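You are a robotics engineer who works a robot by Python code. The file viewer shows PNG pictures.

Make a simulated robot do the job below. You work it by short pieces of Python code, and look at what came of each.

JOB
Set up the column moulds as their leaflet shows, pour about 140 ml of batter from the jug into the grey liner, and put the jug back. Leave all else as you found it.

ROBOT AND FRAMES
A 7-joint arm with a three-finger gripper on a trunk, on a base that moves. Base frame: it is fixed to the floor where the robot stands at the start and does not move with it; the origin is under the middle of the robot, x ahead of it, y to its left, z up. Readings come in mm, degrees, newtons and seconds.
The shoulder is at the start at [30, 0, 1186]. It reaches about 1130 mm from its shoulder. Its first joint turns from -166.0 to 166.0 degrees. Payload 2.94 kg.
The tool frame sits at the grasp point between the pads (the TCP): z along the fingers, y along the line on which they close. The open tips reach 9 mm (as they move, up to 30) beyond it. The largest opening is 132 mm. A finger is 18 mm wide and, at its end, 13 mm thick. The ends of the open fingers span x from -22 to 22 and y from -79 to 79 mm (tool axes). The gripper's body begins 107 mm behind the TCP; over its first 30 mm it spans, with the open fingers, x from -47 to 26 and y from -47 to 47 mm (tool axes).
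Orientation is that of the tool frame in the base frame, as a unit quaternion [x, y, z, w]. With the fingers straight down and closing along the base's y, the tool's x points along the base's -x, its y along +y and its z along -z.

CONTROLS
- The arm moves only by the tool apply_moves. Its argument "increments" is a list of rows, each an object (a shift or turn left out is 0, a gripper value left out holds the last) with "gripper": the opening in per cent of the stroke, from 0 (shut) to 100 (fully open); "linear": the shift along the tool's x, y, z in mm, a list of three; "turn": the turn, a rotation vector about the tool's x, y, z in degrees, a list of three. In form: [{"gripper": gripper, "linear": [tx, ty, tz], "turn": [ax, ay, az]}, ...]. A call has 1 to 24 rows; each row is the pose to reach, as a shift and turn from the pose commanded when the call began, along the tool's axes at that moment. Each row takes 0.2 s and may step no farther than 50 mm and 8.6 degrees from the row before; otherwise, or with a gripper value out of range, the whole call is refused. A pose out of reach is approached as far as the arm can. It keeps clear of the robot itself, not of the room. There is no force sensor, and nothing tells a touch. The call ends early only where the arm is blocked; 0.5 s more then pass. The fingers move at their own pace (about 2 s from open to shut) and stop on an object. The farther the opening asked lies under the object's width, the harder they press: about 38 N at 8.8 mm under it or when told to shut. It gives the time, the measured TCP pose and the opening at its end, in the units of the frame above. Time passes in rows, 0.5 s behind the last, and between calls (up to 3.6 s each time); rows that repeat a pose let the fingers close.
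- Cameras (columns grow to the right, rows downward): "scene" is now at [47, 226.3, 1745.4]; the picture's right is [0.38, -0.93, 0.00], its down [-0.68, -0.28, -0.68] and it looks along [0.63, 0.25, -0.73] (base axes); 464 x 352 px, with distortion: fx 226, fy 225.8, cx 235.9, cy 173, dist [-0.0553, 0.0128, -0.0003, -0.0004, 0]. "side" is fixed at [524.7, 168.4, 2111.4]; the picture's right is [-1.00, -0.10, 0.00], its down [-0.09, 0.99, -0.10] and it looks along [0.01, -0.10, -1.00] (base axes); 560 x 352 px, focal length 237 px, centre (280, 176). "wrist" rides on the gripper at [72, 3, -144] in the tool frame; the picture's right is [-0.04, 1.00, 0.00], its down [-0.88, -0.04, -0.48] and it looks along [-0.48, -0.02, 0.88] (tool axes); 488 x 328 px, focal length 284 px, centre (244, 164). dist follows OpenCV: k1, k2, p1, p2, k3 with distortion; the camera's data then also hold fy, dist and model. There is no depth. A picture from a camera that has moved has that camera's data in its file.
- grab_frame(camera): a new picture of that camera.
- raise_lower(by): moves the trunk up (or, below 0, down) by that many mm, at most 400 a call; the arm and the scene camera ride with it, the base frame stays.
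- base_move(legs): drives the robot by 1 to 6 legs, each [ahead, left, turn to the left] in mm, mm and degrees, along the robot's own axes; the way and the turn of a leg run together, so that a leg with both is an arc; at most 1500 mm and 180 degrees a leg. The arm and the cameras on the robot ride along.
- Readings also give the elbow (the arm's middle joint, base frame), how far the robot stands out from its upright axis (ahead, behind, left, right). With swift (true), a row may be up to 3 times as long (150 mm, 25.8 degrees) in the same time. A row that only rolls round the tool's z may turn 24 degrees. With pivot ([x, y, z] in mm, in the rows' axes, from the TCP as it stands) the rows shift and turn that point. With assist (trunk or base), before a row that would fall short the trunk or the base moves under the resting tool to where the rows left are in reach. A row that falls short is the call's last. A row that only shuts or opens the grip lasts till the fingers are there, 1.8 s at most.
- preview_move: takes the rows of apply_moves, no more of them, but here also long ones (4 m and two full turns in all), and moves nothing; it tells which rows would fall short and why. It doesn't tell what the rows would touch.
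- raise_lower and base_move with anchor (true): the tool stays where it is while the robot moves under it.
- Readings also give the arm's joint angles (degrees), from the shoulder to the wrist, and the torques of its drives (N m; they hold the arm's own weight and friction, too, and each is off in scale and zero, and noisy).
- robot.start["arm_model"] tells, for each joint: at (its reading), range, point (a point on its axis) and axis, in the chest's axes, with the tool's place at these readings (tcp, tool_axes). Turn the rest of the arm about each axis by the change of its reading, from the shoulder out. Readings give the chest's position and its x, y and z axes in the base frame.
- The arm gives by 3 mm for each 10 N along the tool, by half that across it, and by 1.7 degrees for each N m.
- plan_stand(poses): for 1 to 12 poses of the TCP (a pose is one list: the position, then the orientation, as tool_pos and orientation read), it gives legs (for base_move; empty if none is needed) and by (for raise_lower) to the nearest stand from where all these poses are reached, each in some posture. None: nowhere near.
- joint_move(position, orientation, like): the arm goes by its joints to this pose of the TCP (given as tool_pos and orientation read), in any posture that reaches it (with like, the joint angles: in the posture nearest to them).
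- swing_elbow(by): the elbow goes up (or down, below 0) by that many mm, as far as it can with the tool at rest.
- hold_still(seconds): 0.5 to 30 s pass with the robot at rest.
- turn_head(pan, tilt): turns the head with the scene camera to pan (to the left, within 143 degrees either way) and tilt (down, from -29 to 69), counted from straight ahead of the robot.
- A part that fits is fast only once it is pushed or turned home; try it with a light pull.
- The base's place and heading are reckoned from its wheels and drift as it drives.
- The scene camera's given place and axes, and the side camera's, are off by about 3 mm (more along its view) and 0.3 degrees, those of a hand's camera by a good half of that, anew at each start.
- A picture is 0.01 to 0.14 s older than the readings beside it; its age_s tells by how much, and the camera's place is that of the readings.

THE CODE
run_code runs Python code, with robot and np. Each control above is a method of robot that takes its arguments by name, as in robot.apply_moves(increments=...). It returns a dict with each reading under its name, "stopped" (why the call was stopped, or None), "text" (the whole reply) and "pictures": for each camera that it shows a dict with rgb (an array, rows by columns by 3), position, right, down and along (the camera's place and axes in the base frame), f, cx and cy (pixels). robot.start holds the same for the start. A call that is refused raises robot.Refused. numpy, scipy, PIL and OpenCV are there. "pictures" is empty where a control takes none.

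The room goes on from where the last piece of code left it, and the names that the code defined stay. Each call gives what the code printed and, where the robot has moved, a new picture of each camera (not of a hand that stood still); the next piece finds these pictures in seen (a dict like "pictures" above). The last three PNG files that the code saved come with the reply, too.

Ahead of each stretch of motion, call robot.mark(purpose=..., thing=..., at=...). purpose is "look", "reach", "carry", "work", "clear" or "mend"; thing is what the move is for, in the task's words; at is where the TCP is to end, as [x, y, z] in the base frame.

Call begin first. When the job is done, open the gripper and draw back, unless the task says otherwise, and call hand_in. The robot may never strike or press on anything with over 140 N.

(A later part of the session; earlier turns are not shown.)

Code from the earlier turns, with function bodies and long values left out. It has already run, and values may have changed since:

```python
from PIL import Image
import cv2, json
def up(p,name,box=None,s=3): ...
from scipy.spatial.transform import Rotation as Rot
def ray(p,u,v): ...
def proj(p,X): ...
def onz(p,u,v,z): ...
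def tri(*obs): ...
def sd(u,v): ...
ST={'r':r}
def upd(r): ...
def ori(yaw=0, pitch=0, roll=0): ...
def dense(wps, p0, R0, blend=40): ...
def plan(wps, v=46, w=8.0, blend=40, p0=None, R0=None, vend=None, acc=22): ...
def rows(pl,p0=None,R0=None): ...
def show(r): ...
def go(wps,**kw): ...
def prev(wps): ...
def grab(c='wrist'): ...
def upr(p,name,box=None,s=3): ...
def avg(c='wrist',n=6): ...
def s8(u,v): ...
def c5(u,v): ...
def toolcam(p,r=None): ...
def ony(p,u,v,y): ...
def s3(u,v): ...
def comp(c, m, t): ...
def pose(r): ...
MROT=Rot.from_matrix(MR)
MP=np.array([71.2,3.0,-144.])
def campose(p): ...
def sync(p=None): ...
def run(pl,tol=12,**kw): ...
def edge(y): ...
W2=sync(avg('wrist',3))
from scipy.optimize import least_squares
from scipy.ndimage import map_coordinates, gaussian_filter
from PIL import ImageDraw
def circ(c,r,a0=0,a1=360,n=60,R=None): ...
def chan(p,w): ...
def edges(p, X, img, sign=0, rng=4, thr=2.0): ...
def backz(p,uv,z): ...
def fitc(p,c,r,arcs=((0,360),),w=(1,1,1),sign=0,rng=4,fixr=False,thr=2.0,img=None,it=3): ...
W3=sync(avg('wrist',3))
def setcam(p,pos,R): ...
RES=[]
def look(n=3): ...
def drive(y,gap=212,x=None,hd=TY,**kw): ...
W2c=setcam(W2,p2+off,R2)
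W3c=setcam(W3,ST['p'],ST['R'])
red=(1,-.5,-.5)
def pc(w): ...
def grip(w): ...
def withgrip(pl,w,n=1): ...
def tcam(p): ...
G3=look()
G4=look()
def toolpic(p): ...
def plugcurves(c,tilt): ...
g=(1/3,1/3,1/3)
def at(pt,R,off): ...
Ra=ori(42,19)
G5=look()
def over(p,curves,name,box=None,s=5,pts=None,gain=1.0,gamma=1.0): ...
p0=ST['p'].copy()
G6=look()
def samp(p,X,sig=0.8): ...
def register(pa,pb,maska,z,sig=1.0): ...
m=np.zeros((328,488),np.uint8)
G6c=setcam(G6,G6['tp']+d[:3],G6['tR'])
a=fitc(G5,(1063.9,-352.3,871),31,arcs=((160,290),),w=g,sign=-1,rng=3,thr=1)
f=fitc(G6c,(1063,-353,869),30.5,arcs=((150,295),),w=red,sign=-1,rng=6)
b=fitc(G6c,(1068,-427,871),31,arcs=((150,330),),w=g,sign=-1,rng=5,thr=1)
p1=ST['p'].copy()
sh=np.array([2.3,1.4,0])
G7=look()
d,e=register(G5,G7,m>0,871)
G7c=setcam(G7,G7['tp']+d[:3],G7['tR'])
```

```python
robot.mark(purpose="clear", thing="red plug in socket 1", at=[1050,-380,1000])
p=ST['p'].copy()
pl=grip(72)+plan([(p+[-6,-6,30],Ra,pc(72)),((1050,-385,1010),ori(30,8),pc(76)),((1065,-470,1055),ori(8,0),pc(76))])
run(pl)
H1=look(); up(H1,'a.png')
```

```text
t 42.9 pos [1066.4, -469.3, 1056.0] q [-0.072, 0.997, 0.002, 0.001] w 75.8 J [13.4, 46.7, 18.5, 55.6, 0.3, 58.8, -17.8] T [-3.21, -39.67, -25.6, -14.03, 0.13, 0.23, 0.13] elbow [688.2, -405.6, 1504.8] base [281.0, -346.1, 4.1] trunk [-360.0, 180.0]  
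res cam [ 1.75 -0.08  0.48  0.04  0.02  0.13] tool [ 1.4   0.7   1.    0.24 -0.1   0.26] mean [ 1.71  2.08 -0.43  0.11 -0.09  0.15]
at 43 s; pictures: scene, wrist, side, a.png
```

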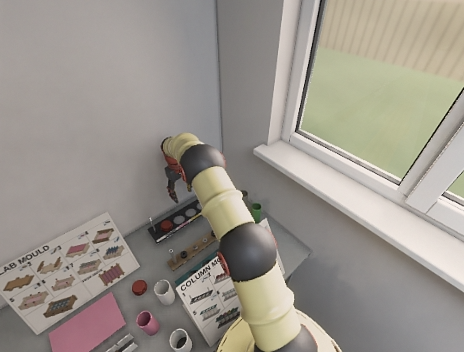

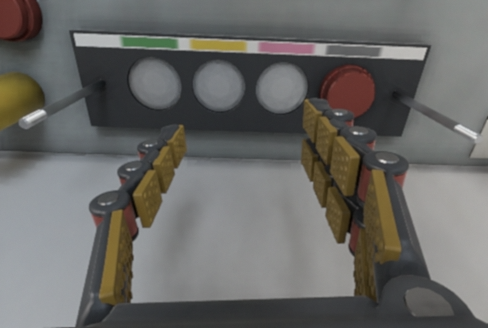

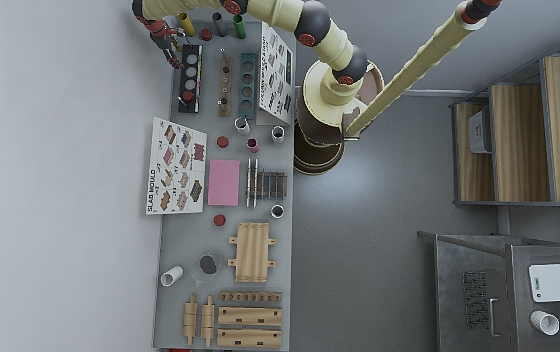

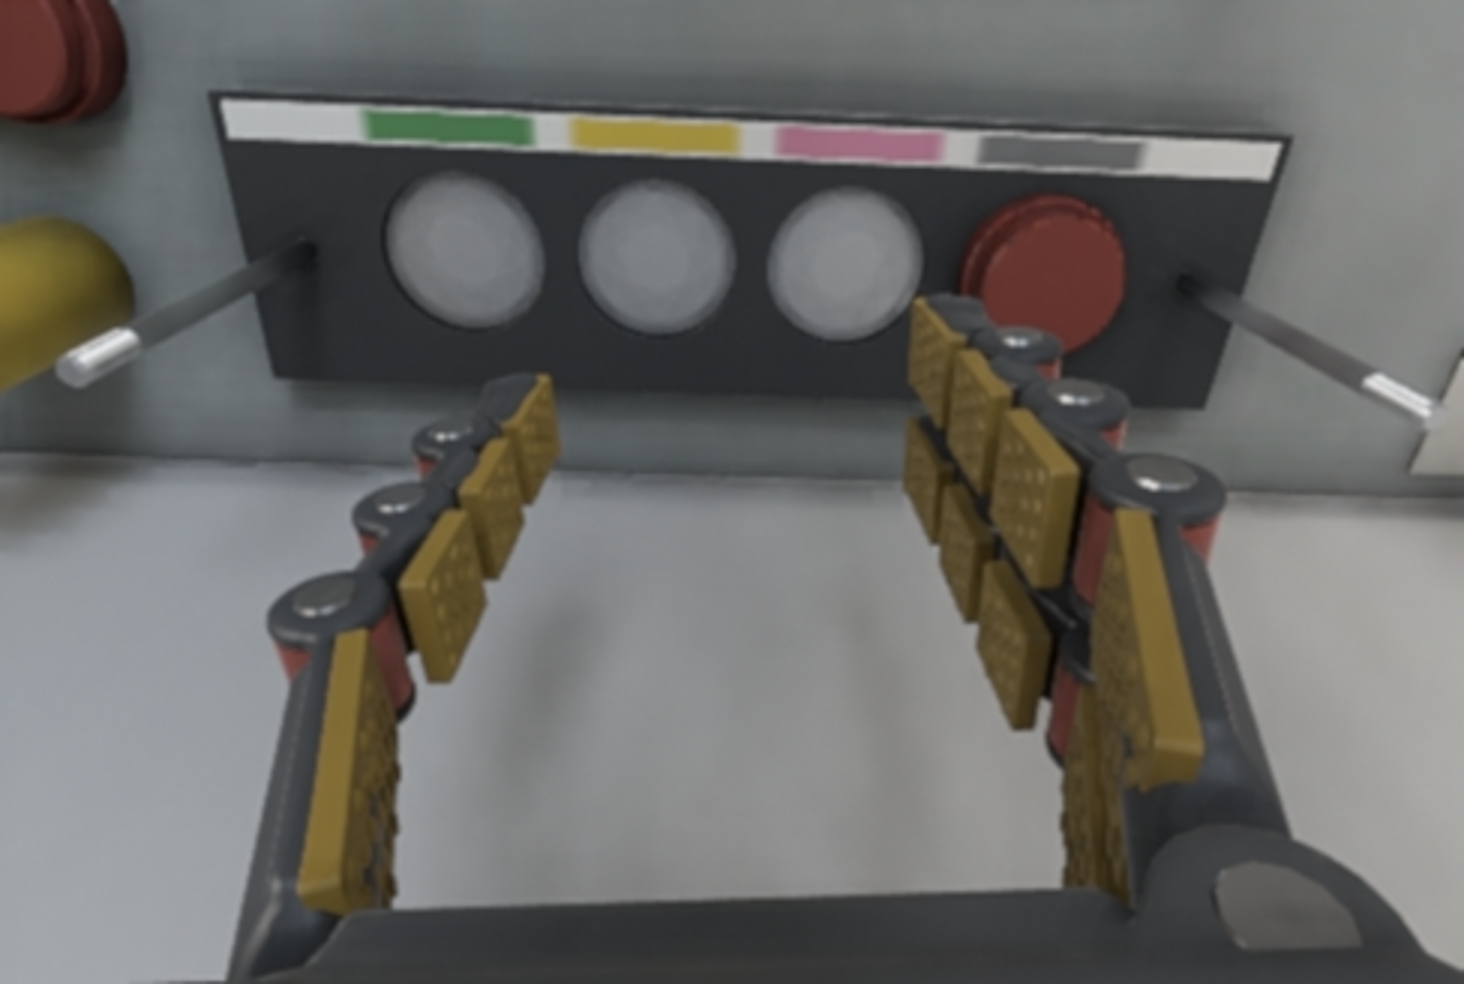

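```python
for z in (864,867,870):
    cs=[fitc(H1,onz(H1,u/3,v/3,z),31,w=g,sign=-1,rng=3,thr=1) for u,v in[(846,264),(657,258),(465,250)]]
    print(z,[ (c[0][:2],round(c[1],2)) for c in cs],np.linalg.norm(cs[0][0]-cs[2][0])/2)
print('label',tri((H1,1268/3,181/3),(G4,699/3,3/3),(G5,120+1415/6,714/6)))
print('corner',tri((H1,1204/3,408/3),(G4,947/3,167/3),(G5,120+967/6,1080/6)))
print('cornerFR',tri((H1,210/3,92/3),(G4,259/3,771/3),(G3,273/3,764/3)))
print('cornerBR',tri((H1,274/3,377/3),(G4,466/3,850/3)))
print('rodL',tri((H1,1434/3,417/3),(G4,806/3,221/3),(G3,651/3,622/3)))
print('rodR',onz(H1,74/3,372/3,999), onz(H1,305/3,247/3,867),onz(H1,1187/3,285/3,867))
for z in (885,888,891,894):
    t=fitc(H1,onz(H1,1056/3,283/3,z),26.5,arcs=((10,110),),w=red,sign=-1,rng=4); print(z,t[:2])
over(H1,[circ((1065.5,-350.5,867),31.3),circ((1065.5,-350.5,876),30.5),circ((1065.5,-350.5,890),26.7)],'a.png',(300,50,400,130),12,gain=1.8)
```

```text
864 [(array([1070.68, -424.61]), 29.97), (array([1075.12, -498.34]), 29.98), (array([1079.74, -572.2 ]), 29.88)] 73.93512848228521
867 [(array([1069.99, -425.08]), 29.71), (array([1074.38, -498.13]), 29.72), (array([1078.97, -571.36]), 29.61)] 73.27895764236175
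870 [(array([1069.31, -425.54]), 29.44), (array([1073.66, -497.94]), 29.45), (array([1078.21, -570.5 ]), 29.35)] 72.61707724944105
label (array([1021.04, -275.99,  870.84]), [2.2, 1.6, 0.6])
corner (array([1111.99, -266.81,  869.75]), [0.9, 0.5, 0.5])
cornerFR (array([1029.11, -654.54,  874.47]), [1.0, 0.4, 0.6])
cornerBR (array([1134.4 , -649.54,  873.14]), [0.6, 0.6])
rodL (array([1061.24, -292.56, 1001.11]), [1.0, 0.8, 0.9])
rodR [1084.06 -632.2   999.  ] [1082.6  -632.77  867.  ] [1064.05 -290.45  867.  ]
885 (array([1067.32, -348.64,  885.  ]), 25.406918775344725)
888 (array([1066.68, -349.65,  888.  ]), 24.937951864168067)
891 (array([1065.93, -351.02,  891.  ]), 24.849632644909278)
894 (array([1065.23, -352.22,  894.  ]), 24.576351990438834)
at 43 s; pictures: a.png
```

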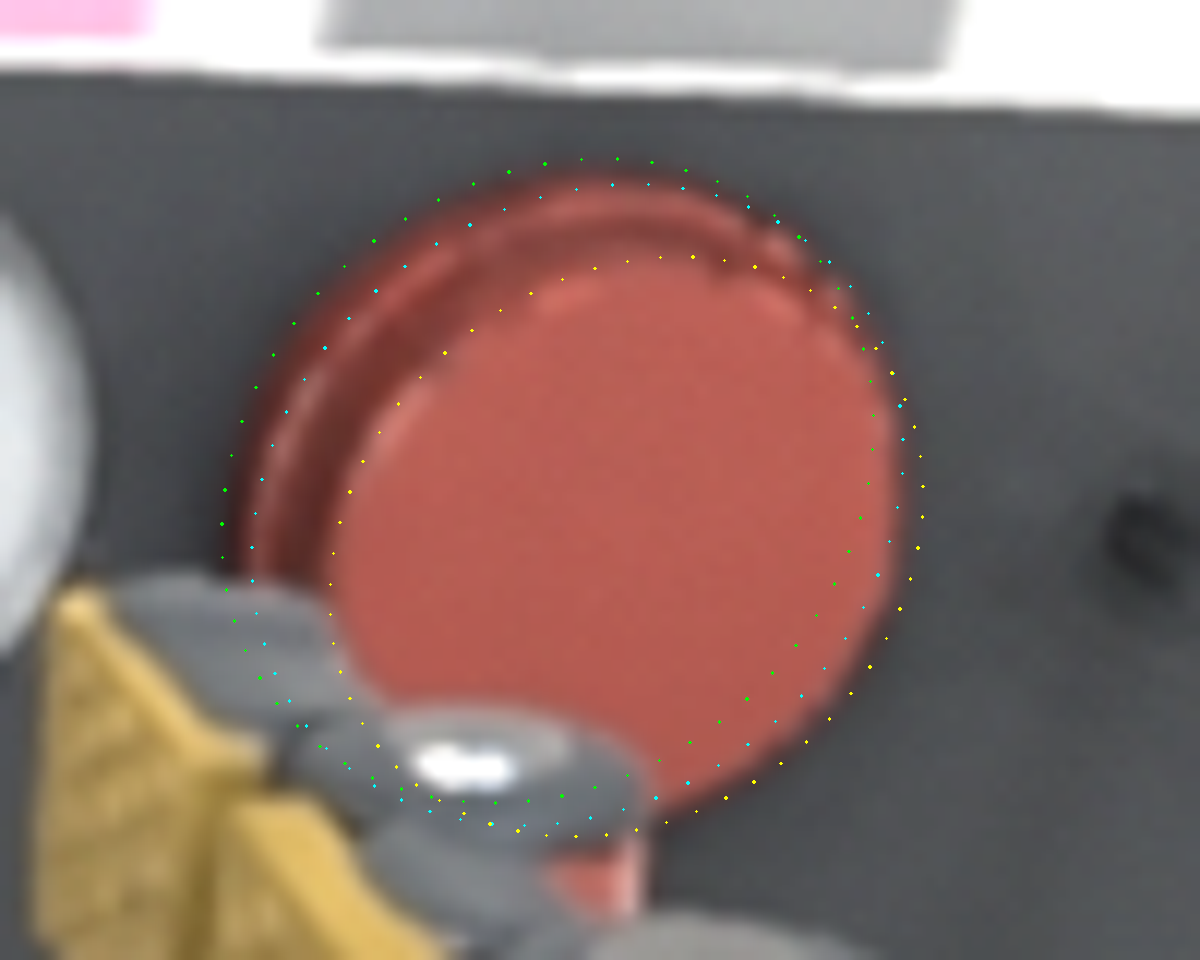

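```python
def line(a,b,n): return np.array(a,float)+np.linspace(0,1,n)[:,None]*(np.array(b,float)-np.array(a,float))
# stand frame: x inward, y left along the row, z up from the top face. dims: label xa, xb, half length; back edge x, half length; pitch, socket r
def stand_feats(D):
    xa,xb,La,xc,Lc,pt,rs=D
    F={'lab_in':(line((xb,-La+4,0),(xb,La-4,0),80),+1),'lab_out':(line((xa,La-4,0),(xa,-La+4,0),80),+1),
       'lab_L':(line((xb-2,La,0),(xa+2,La,0),8),+1),'lab_R':(line((xa+2,-La,0),(xb-2,-La,0),8),+1),
       'back':(line((xc,-Lc+4,0),(xc,Lc-4,0),60),-1)}
    for i in range(4): F['s%d'%(i+1)]=(circ((0,(1.5-i)*pt,0),rs,0,355,72),+1)
    return F
def sT(S,X): return Rot.from_euler('xyz',S[3:6],degrees=True).apply(X)+S[:3]
def colmask(p):
    a=p['rgb'].astype(float); mk=((a[...,0]-a[...,2])>0.22*(a[...,0]+10))&(a[...,0]>30)
    return mk
FM=np.zeros((328,488),np.uint8)
cv2.fillPoly(FM,[np.array([(150,128),(204,118),(204,160),(172,235),(150,300),(488,290),(488,328),(0,328),(75,310),(85,190),(125,150)]),np.array([(284,92),(330,94),(400,150),(440,290),(330,300),(305,235),(282,170)])],1)
def get_edges(p,S,D,keys,rng=3,extra=None):
    out=[]; img=p['rgb'].astype(float).min(2); cm=cv2.dilate(colmask(p).astype(np.uint8),np.ones((5,5)))
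    for k,(X,sg) in stand_feats(D).items():
        if k not in keys: continue
        W=sT(S,X); uv=proj(p,W); t=np.gradient(uv,axis=0); n=np.stack([-t[:,1],t[:,0]],1); n/=np.linalg.norm(n,axis=1)[:,None]
        s=np.arange(-rng,rng+.01,.1); pts=uv[:,None]+s[None,:,None]*n[:,None]
        pr=map_coordinates(gaussian_filter(img,.5),[pts[...,1]-.5,pts[...,0]-.5],order=3,mode='nearest'); gr=-sg*np.gradient(pr,axis=1)*10; j=gr.argmax(1)
        for i in range(len(X)):
            u,v=uv[i]
            if not(4<u<484 and 4<v<324) or j[i] in(0,len(s)-1) or gr[i,j[i]]<2 or FM[int(v),int(u)]: continue
            if k[0]=='s' or k=='back':
                if cm[int(v),int(u)]: continue
            if extra is not None and extra[int(v),int(u)]: continue
            if k[0]=='s':
                c=W.mean(0); dv=p['position']-c; rv=W[i]-c
                if (dv[:2]@rv[:2])/31<40: continue   # only the near rim
            out.append((k,i,uv[i]+s[j[i]]*n[i],n[i]))
    return out
PM=np.zeros((328,488),np.uint8); cv2.circle(PM,(243,128),54,1,-1)
def camadj(p,dm,dp):
    R=Rot.from_rotvec(np.radians(dp[3:]))*p['tR']; Rc=(R*Rot.from_rotvec(np.radians(dm[3:]))*MROT).as_matrix()
    q=dict(p); q['position']=p['tp']+dp[:3]+R.apply(MP+dm[:3]); q['right'],q['down'],q['along']=Rc.T; return q
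S=np.array([1072.3,-461.5,868,0,0,3.5]); 
def inv(S,X): return Rot.from_euler('xyz',S[3:6],degrees=True).inv().apply(np.array(X)-S[:3])
for uv in[(1268,181),(1281,142),(220,99),(229,138),(1204,408),(274,377)]: print(inv(S,onz(H1,uv[0]/3,uv[1]/3,868)))
```

```text
[-37.37 189.37   0.  ]
[-50.79 189.57   0.  ]
[ -51.27 -190.68    0.  ]
[ -38.45 -190.64    0.  ]
[ 53.16 192.96   0.  ]
[  53.2  -194.57    0.  ]
at 43 s; pictures: none, as the robot has not moved
```

```python
D=np.array([-51,-37.9,190,53.2,193.8,73.3,30.8])
ALL=['lab_in','lab_out','lab_L','lab_R','back','s1','s2','s3','s4']
views=[(G3,['lab_in','lab_out','lab_R','back','s1','s2'],PM,RES[2]),(G4,['lab_in','lab_out','lab_R','back','s1'],PM,RES[3]),(G5,['lab_in','lab_out','lab_L','back','s1','s2','s3'],PM,RES[4]),
       (G7,['lab_in','lab_out','lab_L','back','s2','s3'],PM,RES[6]),(H1,[k for k in ALL if k!='s1'],None,RES[7])]
def bundle(views,S,D,dm,fixD=False,fixm=False,its=(5,3,2),verbose=True):
    nV=len(views); rm=np.mean([v[3] for v in views],0); pri=[0.5*(v[3]-rm) for v in views]
    x=np.r_[S,D,dm,np.concatenate(pri)]; D0=np.array(D); dm0=np.array(dm)
    for rng in its:
        E=[get_edges(camadj(v[0],x[13:19],x[19+6*i:25+6*i]),x[:6],x[6:13],v[1],rng,v[2]) for i,v in enumerate(views)]
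        def f(x):
            F=stand_feats(x[6:13]); out=[]
            for i,v in enumerate(views):
                q=camadj(v[0],x[13:19],x[19+6*i:25+6*i]); X=np.array([F[k][0][j] for k,j,_,_ in E[i]])
                uv=proj(q,sT(x[:6],X)); out.append(np.sum((uv-np.array([e[2] for e in E[i]]))*np.array([e[3] for e in E[i]]),1)/0.4)
                out.append((x[19+6*i:25+6*i]-pri[i])/[.7,.7,.7,.08,.08,.08])
            out.append((x[13:19]-dm0)/(np.array([1.5,1,1.5,.2,.2,.2]) if not fixm else 1e-3)); out.append(x[3:5]/0.25)
            if fixD: out.append((x[6:13]-D0)/1e-3)
            return np.concatenate(out)
        s=least_squares(f,x,loss='soft_l1',f_scale=1.5); x=s.x
    cov=np.linalg.pinv(s.jac.T@s.jac); sd_=np.sqrt(np.diag(cov))
    if verbose:
        print('S',x[:6],sd_[:6]); print('D',x[6:13],sd_[6:13]); print('mount',x[13:19],sd_[13:19])
        for i in range(nV): print(len(E[i]),x[19+6*i:25+6*i],pri[i])
        print('rms px',np.median(np.abs(s.fun))*0.4*1.48)
    return x,E
x,E=bundle(views,S,D,np.zeros(6))
q=camadj(G4,x[13:19],x[25:31]); over(q,[sT(x[:6],v[0]) for v in stand_feats(x[6:13]).values()],'a.png',None,3,pts=[e[2] for e in E[1]],gain=1.4)
q=camadj(H1,x[13:19],x[43:49]); over(q,[sT(x[:6],v[0]) for v in stand_feats(x[6:13]).values()],'b.png',(50,10,450,160),4,pts=[e[2] for e in E[4]],gain=1.4)
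```

```text
S [1071.86 -461.21  868.69   -0.16    0.73    3.52] [0.71 0.72 1.86 0.13 0.41 0.16]
D [ -51.51  -38.49  190.36   54.58 -283.62   73.81   30.56] [  0.24   0.19   0.83   0.49 982.39   0.31   0.15]
mount [-0.5   0.13  0.59 -0.13  0.06 -0.11] [0.9  0.71 1.45 0.12 0.12 0.16]
30 [-0.67 -0.07 -0.14 -0.04 -0.02  0.06] [-0.5  -0.17 -0.2  -0.03 -0.03  0.07]
80 [ 0.22  0.34 -5.81  0.04 -0.04 -0.07] [-0.17  0.54 -0.48  0.   -0.05  0.01]
98 [ 0.58  0.27 -0.31 -0.01 -0.02 -0.06] [ 0.57  0.14 -0.07 -0.01  0.01 -0.06]
75 [0.63 0.36 0.86 0.04 0.01 0.04] [ 0.31  0.37  0.14  0.05  0.01 -0.04]
255 [-0.79 -0.91  1.35  0.01  0.06  0.04] [-0.21 -0.88  0.61 -0.01  0.06  0.02]
rms px 0.2206400359369766
at 43 s; pictures: a.png, b.png
```

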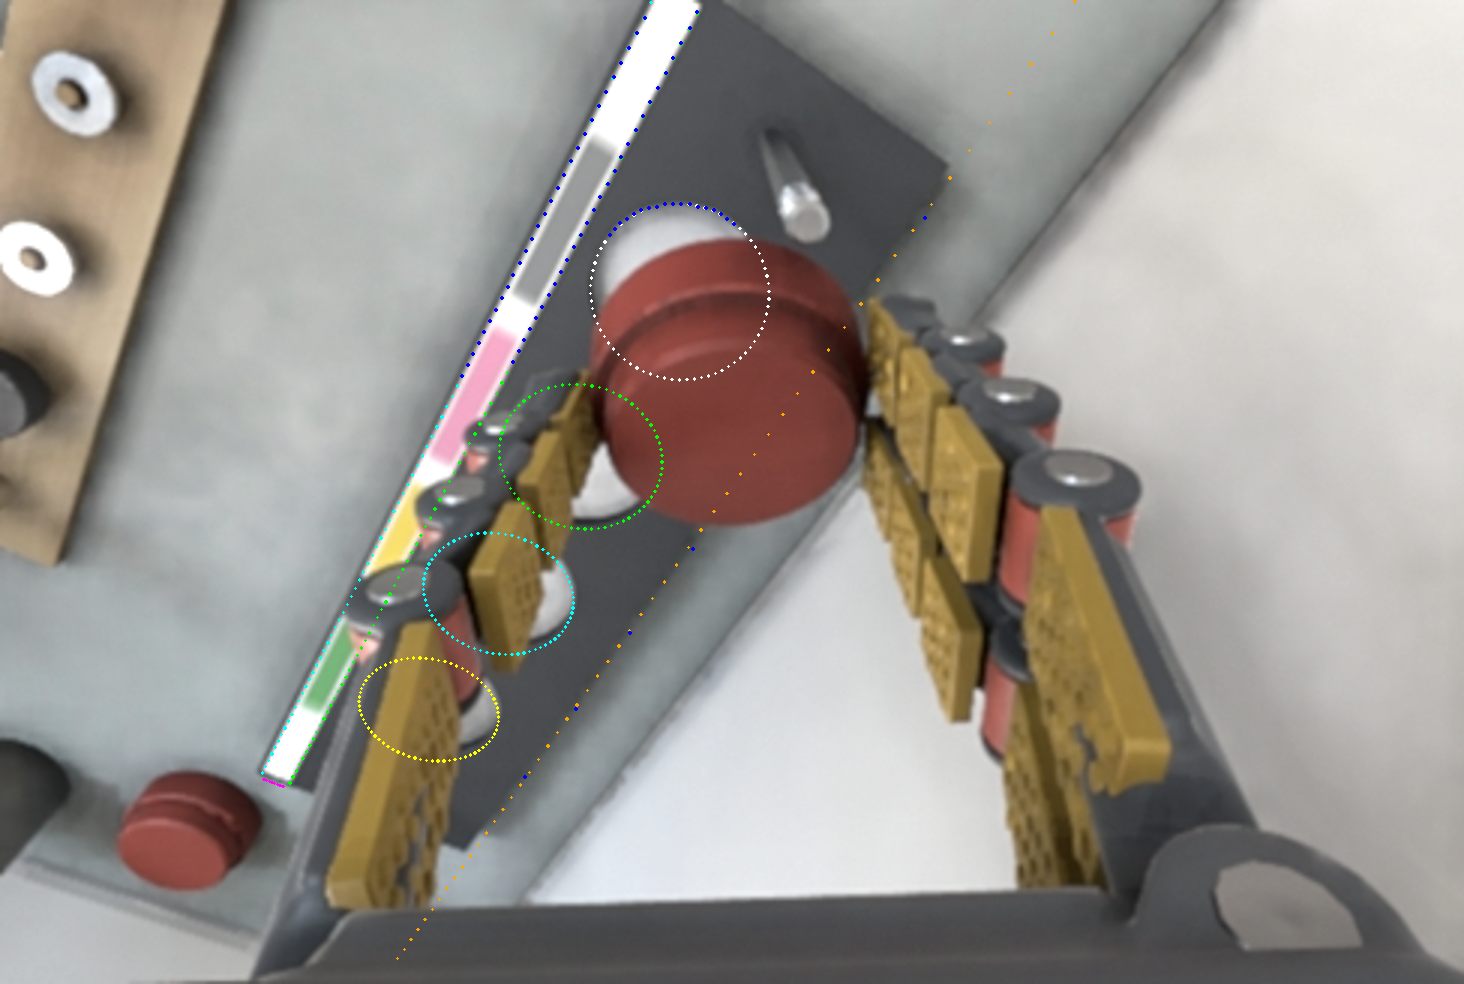

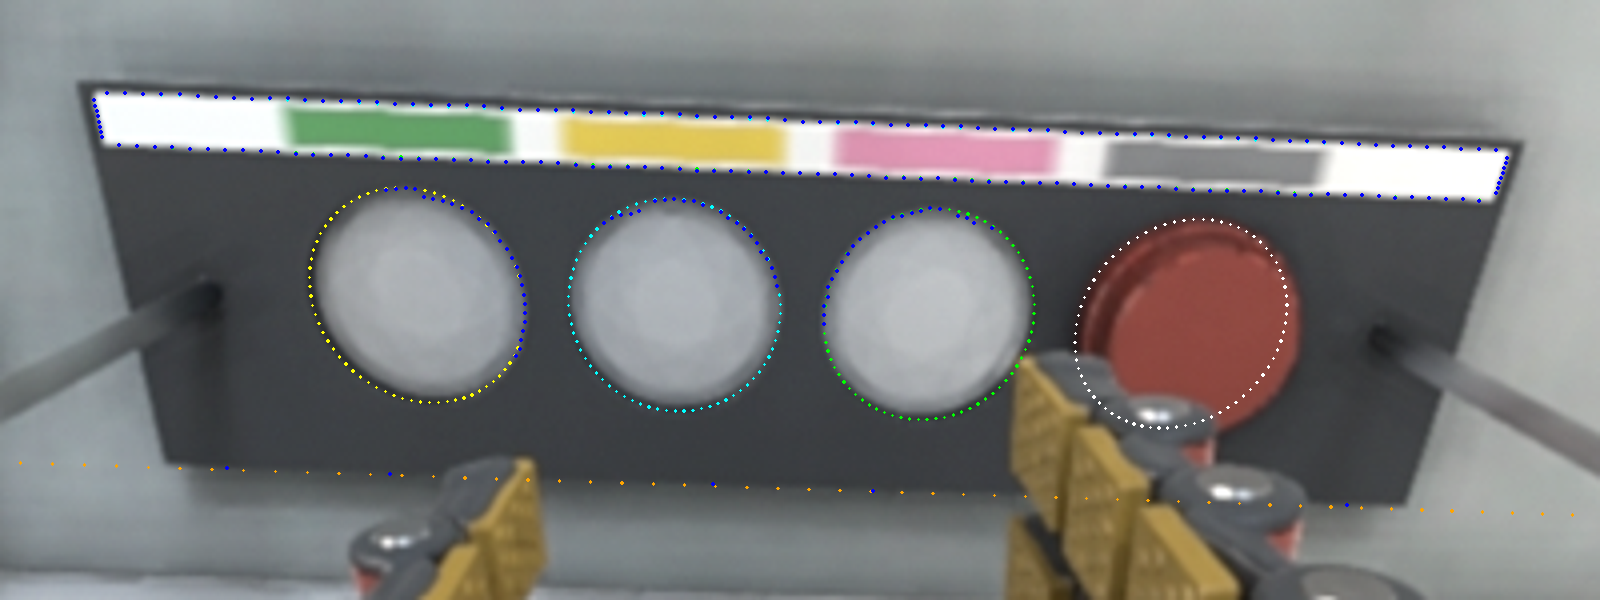

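```python
def stand_feats(D):
    xa,xb,La,xc,Lc,pt,rs=D
    F={'lab_in':(line((xb,-La+4,0),(xb,La-4,0),80),+1),'lab_out':(line((xa,La-4,0),(xa,-La+4,0),80),+1),
       'lab_L':(line((xb-2,La,0),(xa+2,La,0),8),+1),'lab_R':(line((xa+2,-La,0),(xb-2,-La,0),8),+1),
       'back':(line((xc,-188,0),(xc,188,0),60),-1),'endL':(line((48,Lc,0),(-48,Lc,0),20),-1),'endR':(line((-48,-Lc,0),(48,-Lc,0),20),-1)}
    for i in range(4): F['s%d'%(i+1)]=(circ((0,(1.5-i)*pt,0),rs,0,355,72),+1)
    return F
def rob(r,k=1.5): return np.sign(r)*k*np.sqrt(np.log1p((r/k)**2))
def bundle(views,S,D,dm,fixD=False,fixm=False,its=(5,3,2),verbose=True,sp=.7):
    nV=len(views); rm=np.mean([v[3] for v in views],0); pri=[0.5*(v[3]-rm) for v in views]
    x=np.r_[S,D,dm,np.concatenate(pri)]; D0=np.array(D); dm0=np.array(dm)
    for rng in its:
        E=[get_edges(camadj(v[0],x[13:19],x[19+6*i:25+6*i]),x[:6],x[6:13],v[1],rng,v[2]) for i,v in enumerate(views)]
        def f(x):
            F=stand_feats(x[6:13]); out=[]
            for i,v in enumerate(views):
                q=camadj(v[0],x[13:19],x[19+6*i:25+6*i]); X=np.array([F[k][0][j] for k,j,_,_ in E[i]])
                uv=proj(q,sT(x[:6],X)); out.append(rob(np.sum((uv-np.array([e[2] for e in E[i]]))*np.array([e[3] for e in E[i]]),1)/0.6,rng/2))
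                out.append((x[19+6*i:25+6*i]-pri[i])/[sp,sp,sp,.08,.08,.08])
            out.append((x[13:19]-dm0)/(np.array([1.5,1,1.5,.2,.2,.2]) if not fixm else 1e-3)); out.append(x[3:5]/0.25)
            out.append((x[6:13]-D0)/(1e-3 if fixD else 10))
            return np.concatenate(out)
        s=least_squares(f,x); x=s.x
    cov=np.linalg.pinv(s.jac.T@s.jac); sd_=np.sqrt(np.diag(cov))
    if verbose:
        print('S',x[:6],sd_[:6]); print('D',x[6:13],sd_[6:13]); print('mount',x[13:19],sd_[13:19])
        for i in range(nV): print(len(E[i]),x[19+6*i:25+6*i],pri[i])
        print('rms px',np.median(np.abs(s.fun))*0.6*1.48)
    return x,E
views=[(G3,['lab_in','lab_out','lab_R','back','s1','s2'],PM,RES[2]),(G4,['lab_in','lab_out','lab_R','back','endL','s1'],PM,RES[3]),(G5,['lab_in','lab_out','lab_L','back','endL','s1','s2','s3'],PM,RES[4]),
       (G7,['lab_in','lab_out','lab_L','back','endL','s2','s3'],PM,RES[6]),(H1,[k for k in ALL if k!='s1']+['endL','endR'],None,RES[7])]
x,E=bundle(views,S,D,np.zeros(6))
q=camadj(G4,x[13:19],x[25:31]); over(q,[sT(x[:6],v[0]) for v in stand_feats(x[6:13]).values()],'a.png',None,3,pts=[e[2] for e in E[1]],gain=1.4)
q=camadj(G5,x[13:19],x[31:37]); over(q,[sT(x[:6],v[0]) for v in stand_feats(x[6:13]).values()],'b.png',None,3,pts=[e[2] for e in E[2]],gain=1.4)
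```

```text
S [1071.82 -461.44  868.72   -0.2     0.5     3.59] [0.66 0.68 1.74 0.12 0.17 0.15]
D [-51.62 -38.59 190.91  54.34 194.52  74.02  30.7 ] [0.25 0.2  0.79 0.32 0.78 0.31 0.16]
mount [-0.32  0.23  0.44 -0.12  0.1  -0.14] [0.85 0.68 1.37 0.11 0.11 0.14]
57 [-0.56 -0.18 -0.05 -0.05 -0.03  0.08] [-0.5  -0.17 -0.2  -0.03 -0.03  0.07]
127 [ 0.15  0.72 -2.83  0.08 -0.04 -0.14] [-0.17  0.54 -0.48  0.   -0.05  0.01]
117 [ 0.42  0.27  0.02 -0.01 -0.03 -0.04] [ 0.57  0.14 -0.07 -0.01  0.01 -0.06]
95 [ 0.55  0.35  0.96  0.04 -0.03  0.02] [ 0.31  0.37  0.14  0.05  0.01 -0.04]
317 [-0.56 -1.15  1.91  0.    0.08  0.08] [-0.21 -0.88  0.61 -0.01  0.06  0.02]
rms px 0.251458030463192
at 43 s; pictures: a.png, b.png
```

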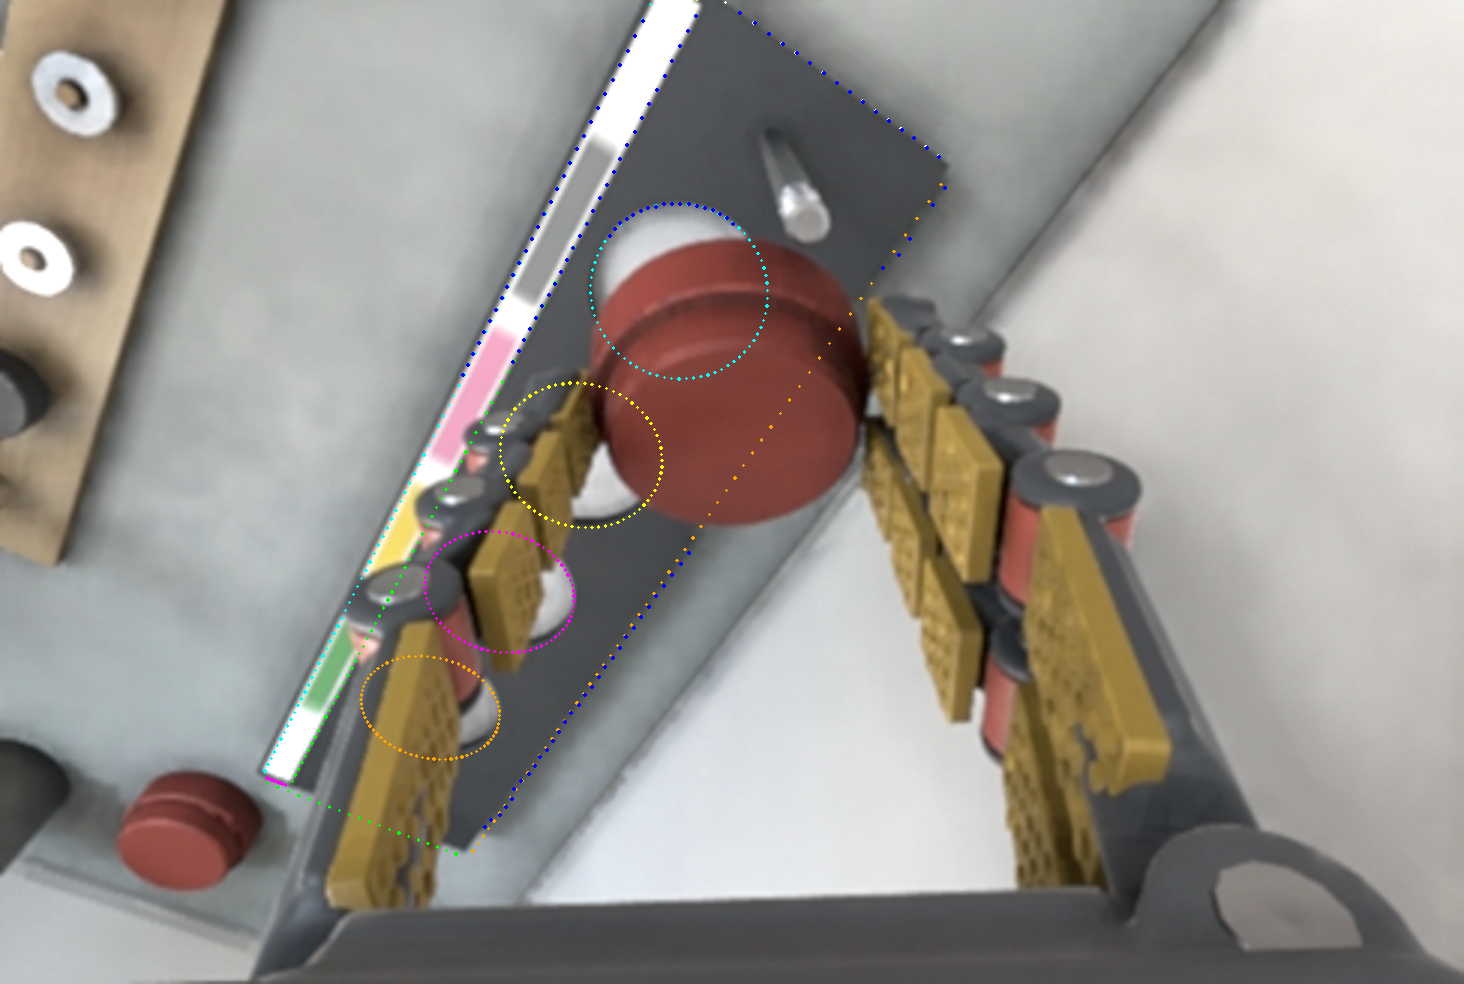

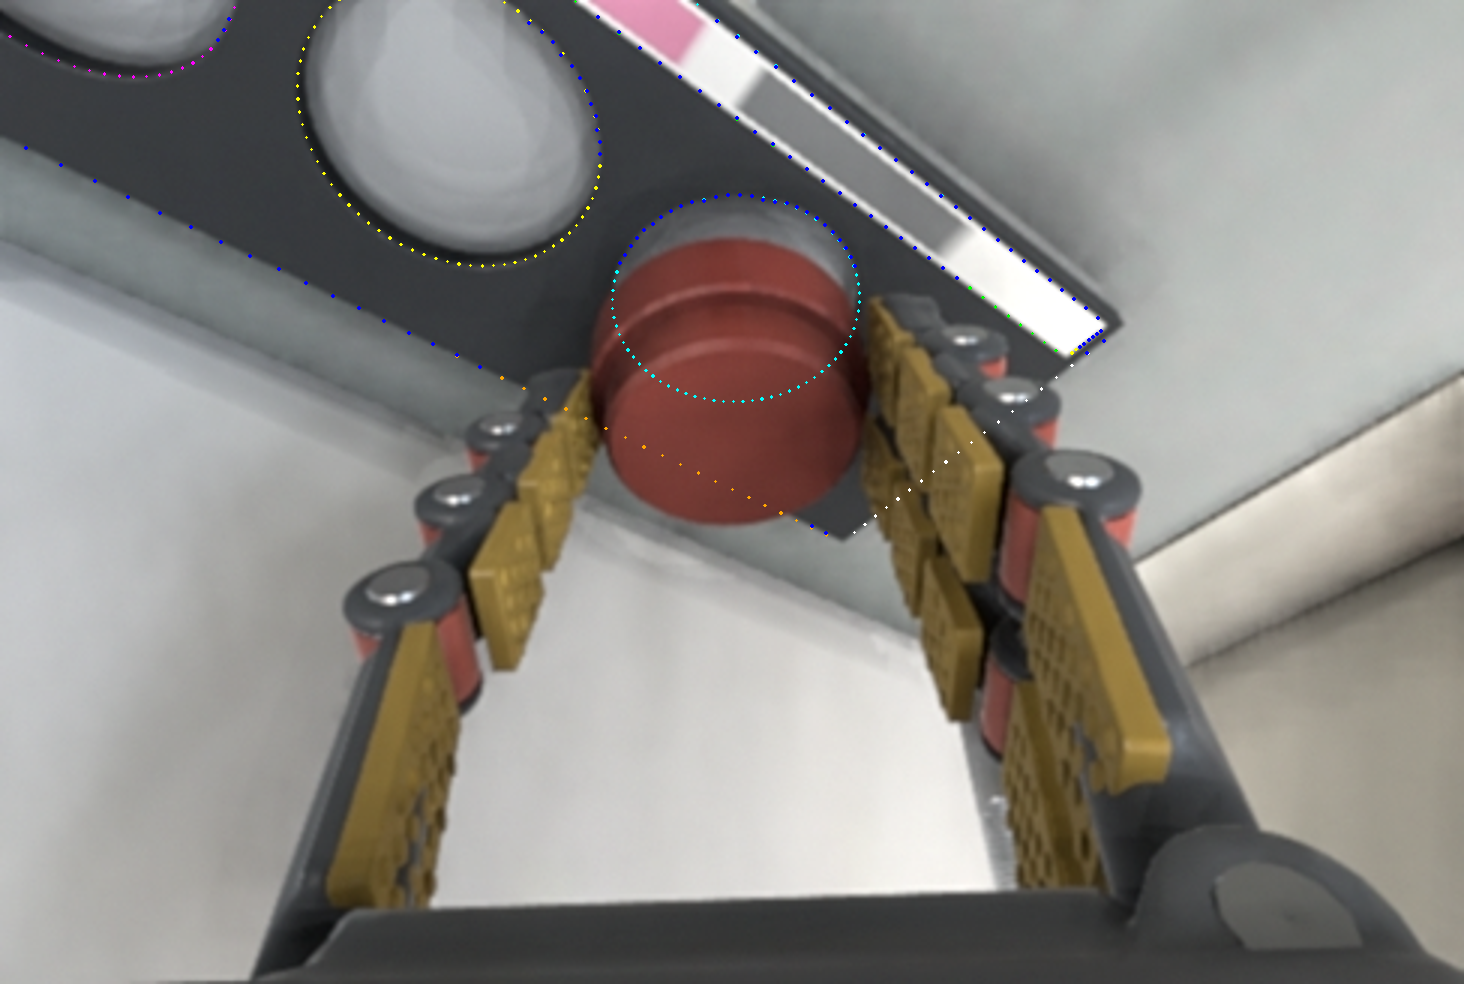

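```python
SS,DD=x[:6].copy(),x[6:13].copy()
def sock(i,S=None): return sT(SS if S is None else S,np.array([0,(2.5-i)*DD[5],0.]))
print([sock(i) for i in (1,2,3,4)], onz(G4,177/3,846/3,877),onz(G3,203/3,803/3,877))
robot.mark(purpose="reach", thing="red plug (right)", at=[1016,-726,886])
go([((1030,-640,1055),ori(4,0),pc(78)),((1017,-724,1020),ori(4,0),pc(78)),((1017,-725,945),ori(4,0),pc(78))])
H2=look(); 
def plugfit(p,c0,zt=877,tag='a.png',box=None):
    az=np.degrees(np.arctan2(*(p['position']-c0)[[1,0]]))
    t=fitc(p,(c0[0],c0[1],zt-2),26.9,arcs=((az+180-60,az+180+60),),w=red,sign=-1,rng=8,fixr=True)
    f=fitc(p,(t[0][0],t[0][1],zt-29),30.3,arcs=((az-55,az+55),),w=red,sign=-1,rng=4,fixr=True)
    print('top',t[0],t[3],'foot',f[0],f[3]); uv=proj(p,t[0])[0].astype(int)
    over(p,[circ(t[0],26.9),circ(f[0],30.3)],tag,(uv[0]-70,max(uv[1]-70,0),uv[0]+70,uv[1]+60),7,pts=np.vstack([t[2],f[2]]),gain=1.5)
    return (t[0]+f[0])/2
cR=plugfit(H2,np.array([1017,-725,0.]))
```

```text
[array([1064.86, -350.62,  868.33]), array([1069.5 , -424.5 ,  868.59]), array([1074.14, -498.38,  868.85]), array([1078.78, -572.25,  869.1 ])] [1014.55 -724.7   877.  ] [1015.41 -722.64  877.  ]
t 45.7 pos [1021.4, -723.6, 941.1] q [-0.04, 0.999, 0.001, 0.001] w 77.8 J [32.1, 63.0, 15.6, 43.5, 0.2, 57.5, -32.7] T [-2.38, -42.06, -25.7, -13.16, 0.1, 0.28, 0.05] elbow [685.3, -546.7, 1400.8] base [281.0, -346.1, 4.1] trunk [-360.0, 180.0]  
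res cam [ 4.23 -0.66 -3.59  0.06 -0.    0.42] tool [ 4.4   1.4  -3.9   0.12 -0.11  0.59] mean [ 2.18  1.93 -0.76  0.13 -0.11  0.19]
top [1017.71 -723.52  875.  ] 0.13291992281406503 foot [1017.89 -723.45  848.  ] 0.23337683488223251
at 46 s; pictures: scene, wrist, side, a.png
```

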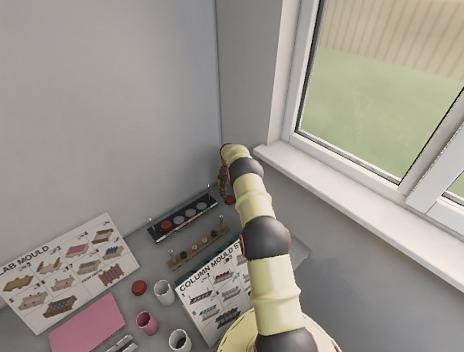

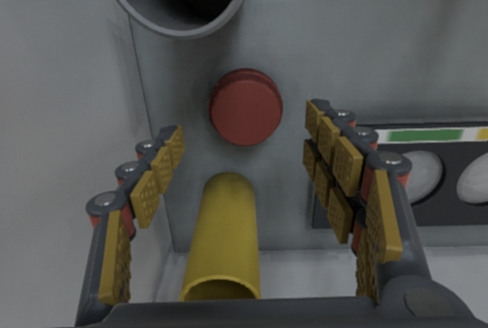

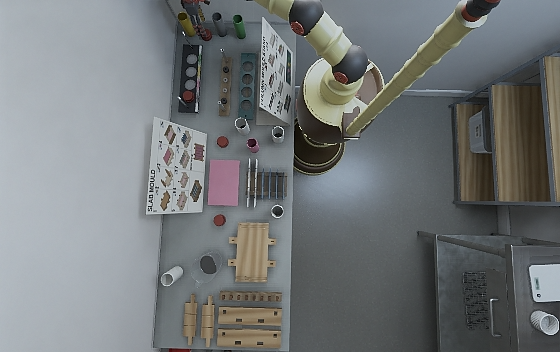

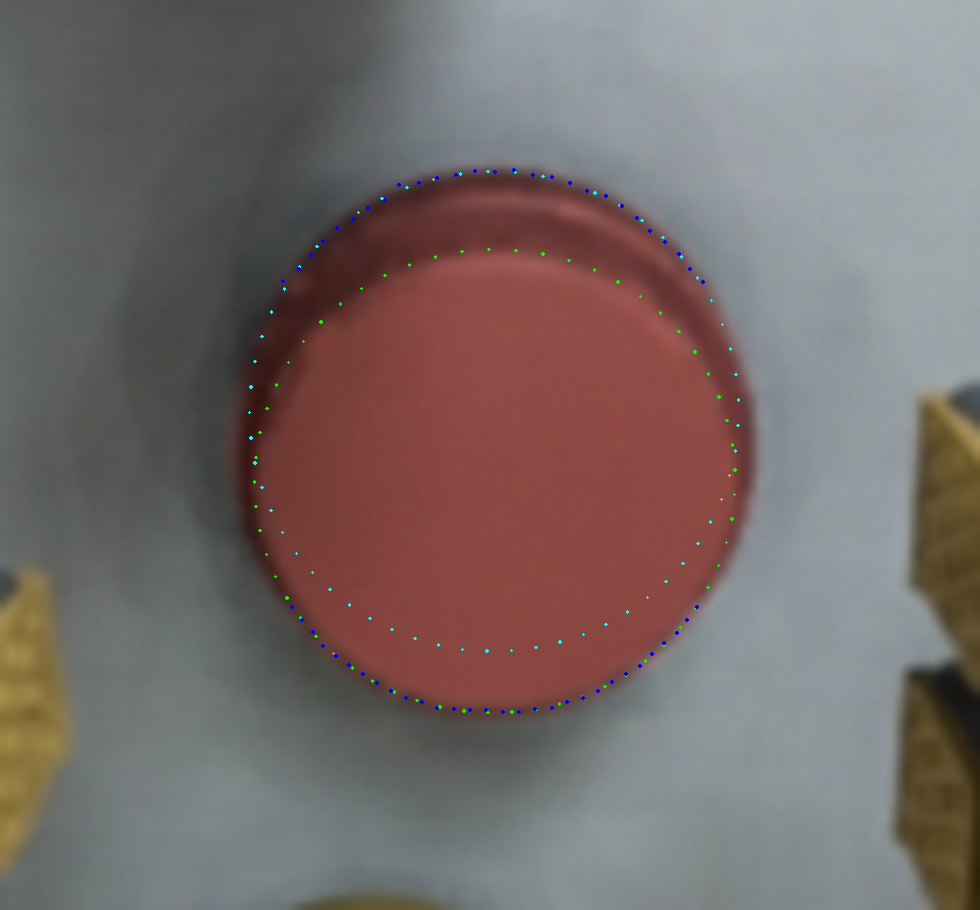

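```python
print(campose(seen['wrist'])[0]-ST['p'])
H2b=look(); cR=plugfit(H2b,np.array([1017,-725,0.]))
print(cv2.phaseCorrelate(H2['rgb'][:90].astype(np.float32).mean(2),H2b['rgb'][:90].astype(np.float32).mean(2)))
# flange width in pixels gives the range
def width_px(p,v):
    pr=chan(p,red)[v-1:v+2].mean(0); pr=gaussian_filter(pr,.5); gdt=np.gradient(pr); a=180+gdt[180:240].argmax(); b=250+gdt[250:300].argmin()
    f=lambda i:i+(gdt[i-1]-gdt[i+1])/(2*(gdt[i-1]-2*gdt[i]+gdt[i+1])); return f(b)-f(a)
for p,v in((W2,106),(W3,119),(H2b,107)):
    w_=width_px(p,v); dep=60.4*283.5/w_; pp=p['tp'] if 'tp' in p else None
    print(w_,dep)
print([(np.array([*c,863])-p['position'])@p['along'] for p,c in((W2c,(1024.5,451.5)),(W3c,(1024.5,452)),(H2b,cR[:2]))])
```

```text
[ 4.23 -0.66 -3.59]
res cam [ 4.23 -0.66 -3.59  0.06 -0.    0.42] tool [ 4.4   1.4  -3.9   0.12 -0.11  0.59] mean [ 2.71  1.81 -1.14  0.15 -0.13  0.23]
top [1017.74 -723.5   875.  ] 0.14364950931161508 foot [1017.94 -723.41  848.  ] 0.22899012692872123
((0.0066372451865674975, 0.004676587384295772), 1.0270091752794053)
67.46036484055566 253.82904525452247
84.32063176275935 203.0748541848881
74.44660718963837 230.00913871577035
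[np.float64(253.5012525278946), np.float64(204.97895074866207), np.float64(233.0575323499906)]
at 46 s; pictures: a.png
```

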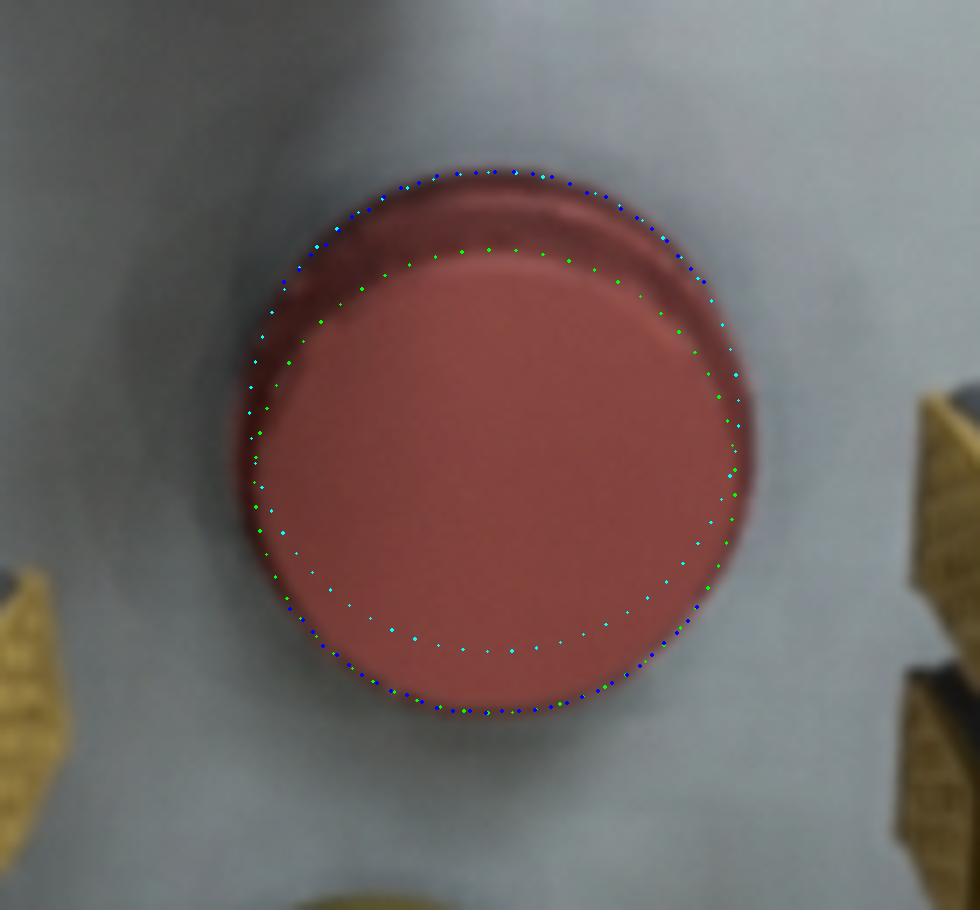

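```python
run(withgrip(plan([((1017.1,-723.4,888.3),ori(4,0))],acc=14),46))
H3=look()
robot.mark(purpose="carry", thing="red plug to socket 4", at=[1079,-572,903])
k4=sock(4)
wps=[((1017,-720,950),ori(4,0)),((1000,-640,965),ori(-20,0)),((1010,-580,965),ori(-42,0)),((k4[0],k4[1],945),ori(-46,0)),((k4[0],k4[1],930),ori(-46,0))]
prev(wps)
over(toolpic(H3),[],'a.png',(170,50,320,200),7,gain=1.6)
```

```text
t 48.0 pos [1021.1, -721.4, 886.3] q [-0.039, 0.999, 0.001, 0.0] w 59.2 J [31.9, 68.3, 15.6, 40.7, 0.2, 55.1, -32.5] T [-3.2, -41.81, -25.71, -13.04, 0.14, 0.32, 0.03] elbow [693.1, -550.2, 1361.2] base [281.0, -346.1, 4.1] trunk [-360.0, 180.0]  
res cam [ 3.65  0.28 -2.38  0.04  0.14  0.56] tool [ 4.    2.   -2.    0.11  0.    0.47] mean [ 3.06  1.74 -1.3   0.14 -0.1   0.26]
every row is in reach
at 48 s; pictures: scene, wrist, side, a.png
```

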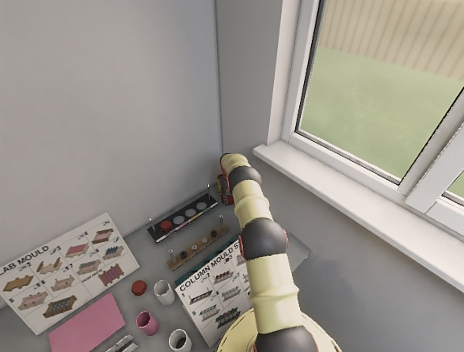

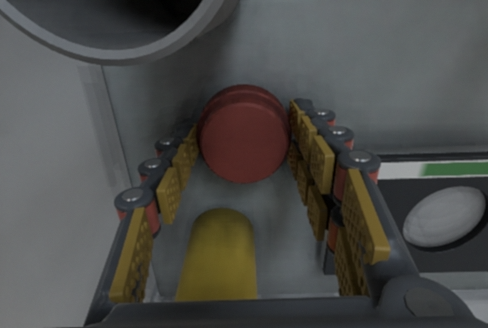

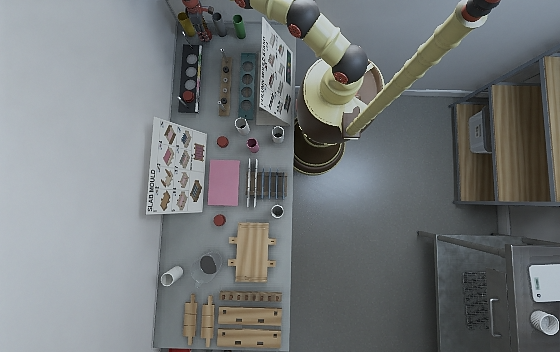

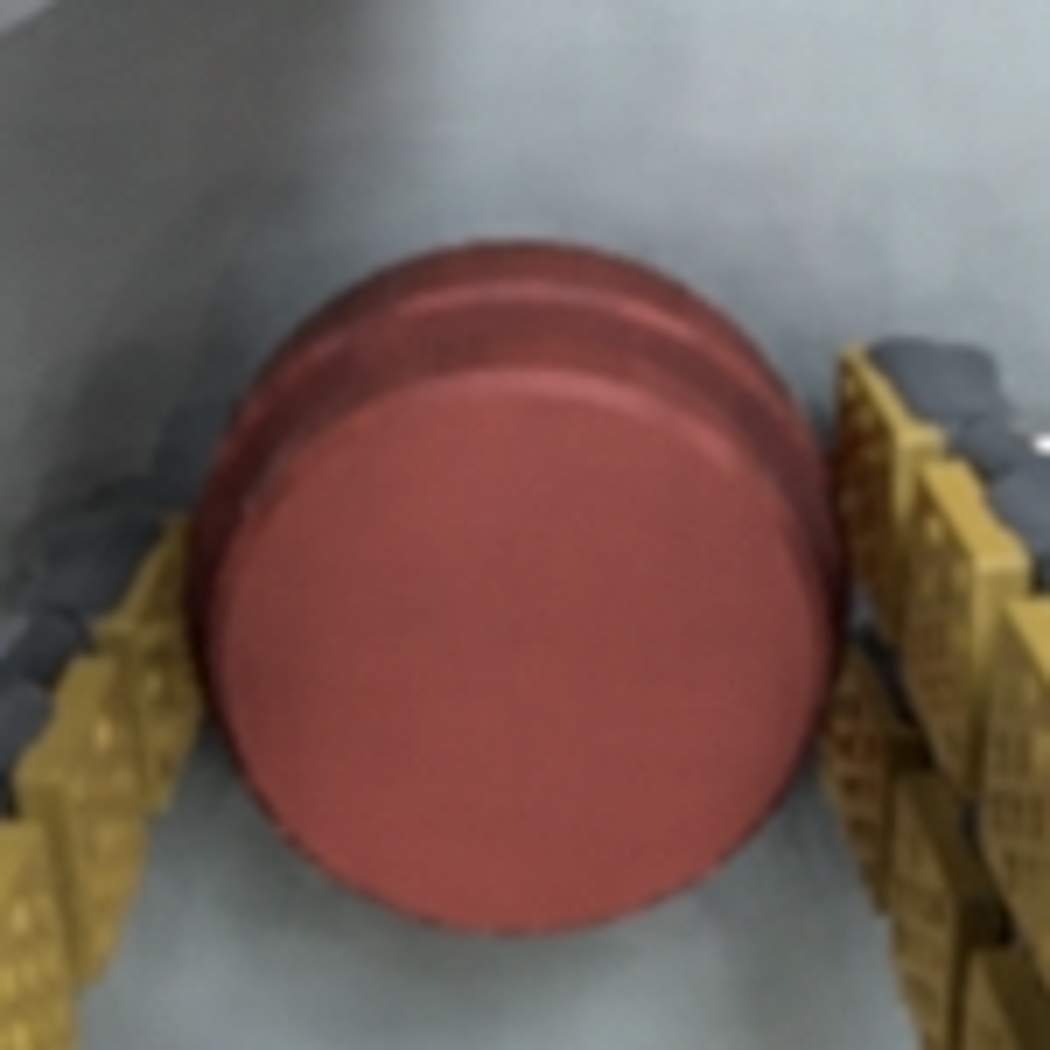

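```python
R4=ori(-72,0)
go([((1017,-720,950),ori(4,0)),((1000,-640,965),ori(-30,0)),((1010,-578,965),ori(-62,0)),((k4[0],k4[1],955),R4),((k4[0],k4[1],932),R4)],blend=25)
H4=look()
def locate(p,keys,S0,mask=PM,its=(6,3,2),show_=None):
    # stand pose in the tracked frame of this picture (x,y,z,yaw free; tilts near the known ones)
    s0=np.array(S0,float); x=s0.copy()
    for rng in its:
        E=get_edges(p,x,DD,keys,rng,mask); F=stand_feats(DD); X=np.array([F[k][0][j] for k,j,_,_ in E]); U=np.array([e[2] for e in E]); N=np.array([e[3] for e in E])
        f=lambda x:np.r_[rob(np.sum((proj(p,sT(x,X))-U)*N,1)/0.6,rng/2),(x-s0)/[8,8,2,.15,.15,1]]
        s=least_squares(f,x); x=s.x
    print('stand',x,'n',len(E),'rms',np.median(np.abs(s.fun))*.6*1.48,'sd',np.sqrt(np.diag(np.linalg.inv(s.jac.T@s.jac))))
    if show_: over(p,[sT(x,v[0]) for v in F.values()],show_,None,3,pts=U,gain=1.5)
    return x
S4=locate(H4,['lab_in','lab_out','lab_R','back','endR','s2','s3','s4'],SS,show_='a.png')
def heldplug(p,zf,az):
    c=p['tp']+[0,0,-zf]
    f=fitc(p,c,30.3,arcs=((az-55,az+55),),w=red,sign=-1,rng=5,fixr=True); t=fitc(p,c+[0,0,27],26.9,arcs=((az+120,az+240),),w=red,sign=-1,rng=5,fixr=True)
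    print('foot',f[0],'top',t[0],'rel',f[0]-p['tp'],t[0]-p['tp']); return f[0],t[0]
f4,t4=heldplug(H4,40.3,180-72); heldplug(H3,40.3,184)
print(sock(4,S4))
```

```text
t 51.2 pos [1080.8, -568.5, 931.5] q [0.584, 0.812, 0.004, 0.002] w 59.2 J [20.3, 63.0, 16.4, 44.0, 0.4, 55.8, 55.0] T [-3.84, -42.67, -26.85, -13.83, 0.13, 0.17, -0.03] elbow [717.4, -463.4, 1396.1] base [281.0, -346.1, 4.1] trunk [-360.0, 180.0]  
res cam [ 1.8   3.72 -1.18  0.27 -0.41  0.33] tool [ 2.02  3.75 -0.5   0.24 -0.45  0.55] mean [ 3.1   1.81 -1.23  0.15 -0.12  0.3 ]
stand [1072.65 -457.24  875.98   -0.26    0.43    3.29] n 57 rms 0.41338650348563444 sd [0.26 0.42 0.47 0.15 0.14 0.17]
foot [1078.75 -572.87  891.7 ] top [1079.24 -573.92  918.7 ] rel [ -0.03  -0.61 -40.3 ] [  0.47  -1.66 -13.3 ]
foot [1018.13 -723.12  848.  ] top [1018.55 -723.37  875.  ] rel [  1.03   0.28 -40.3 ] [  1.45   0.03 -13.3 ]
[1079.03 -568.09  876.48]
at 51 s; pictures: scene, wrist, side, a.png
```

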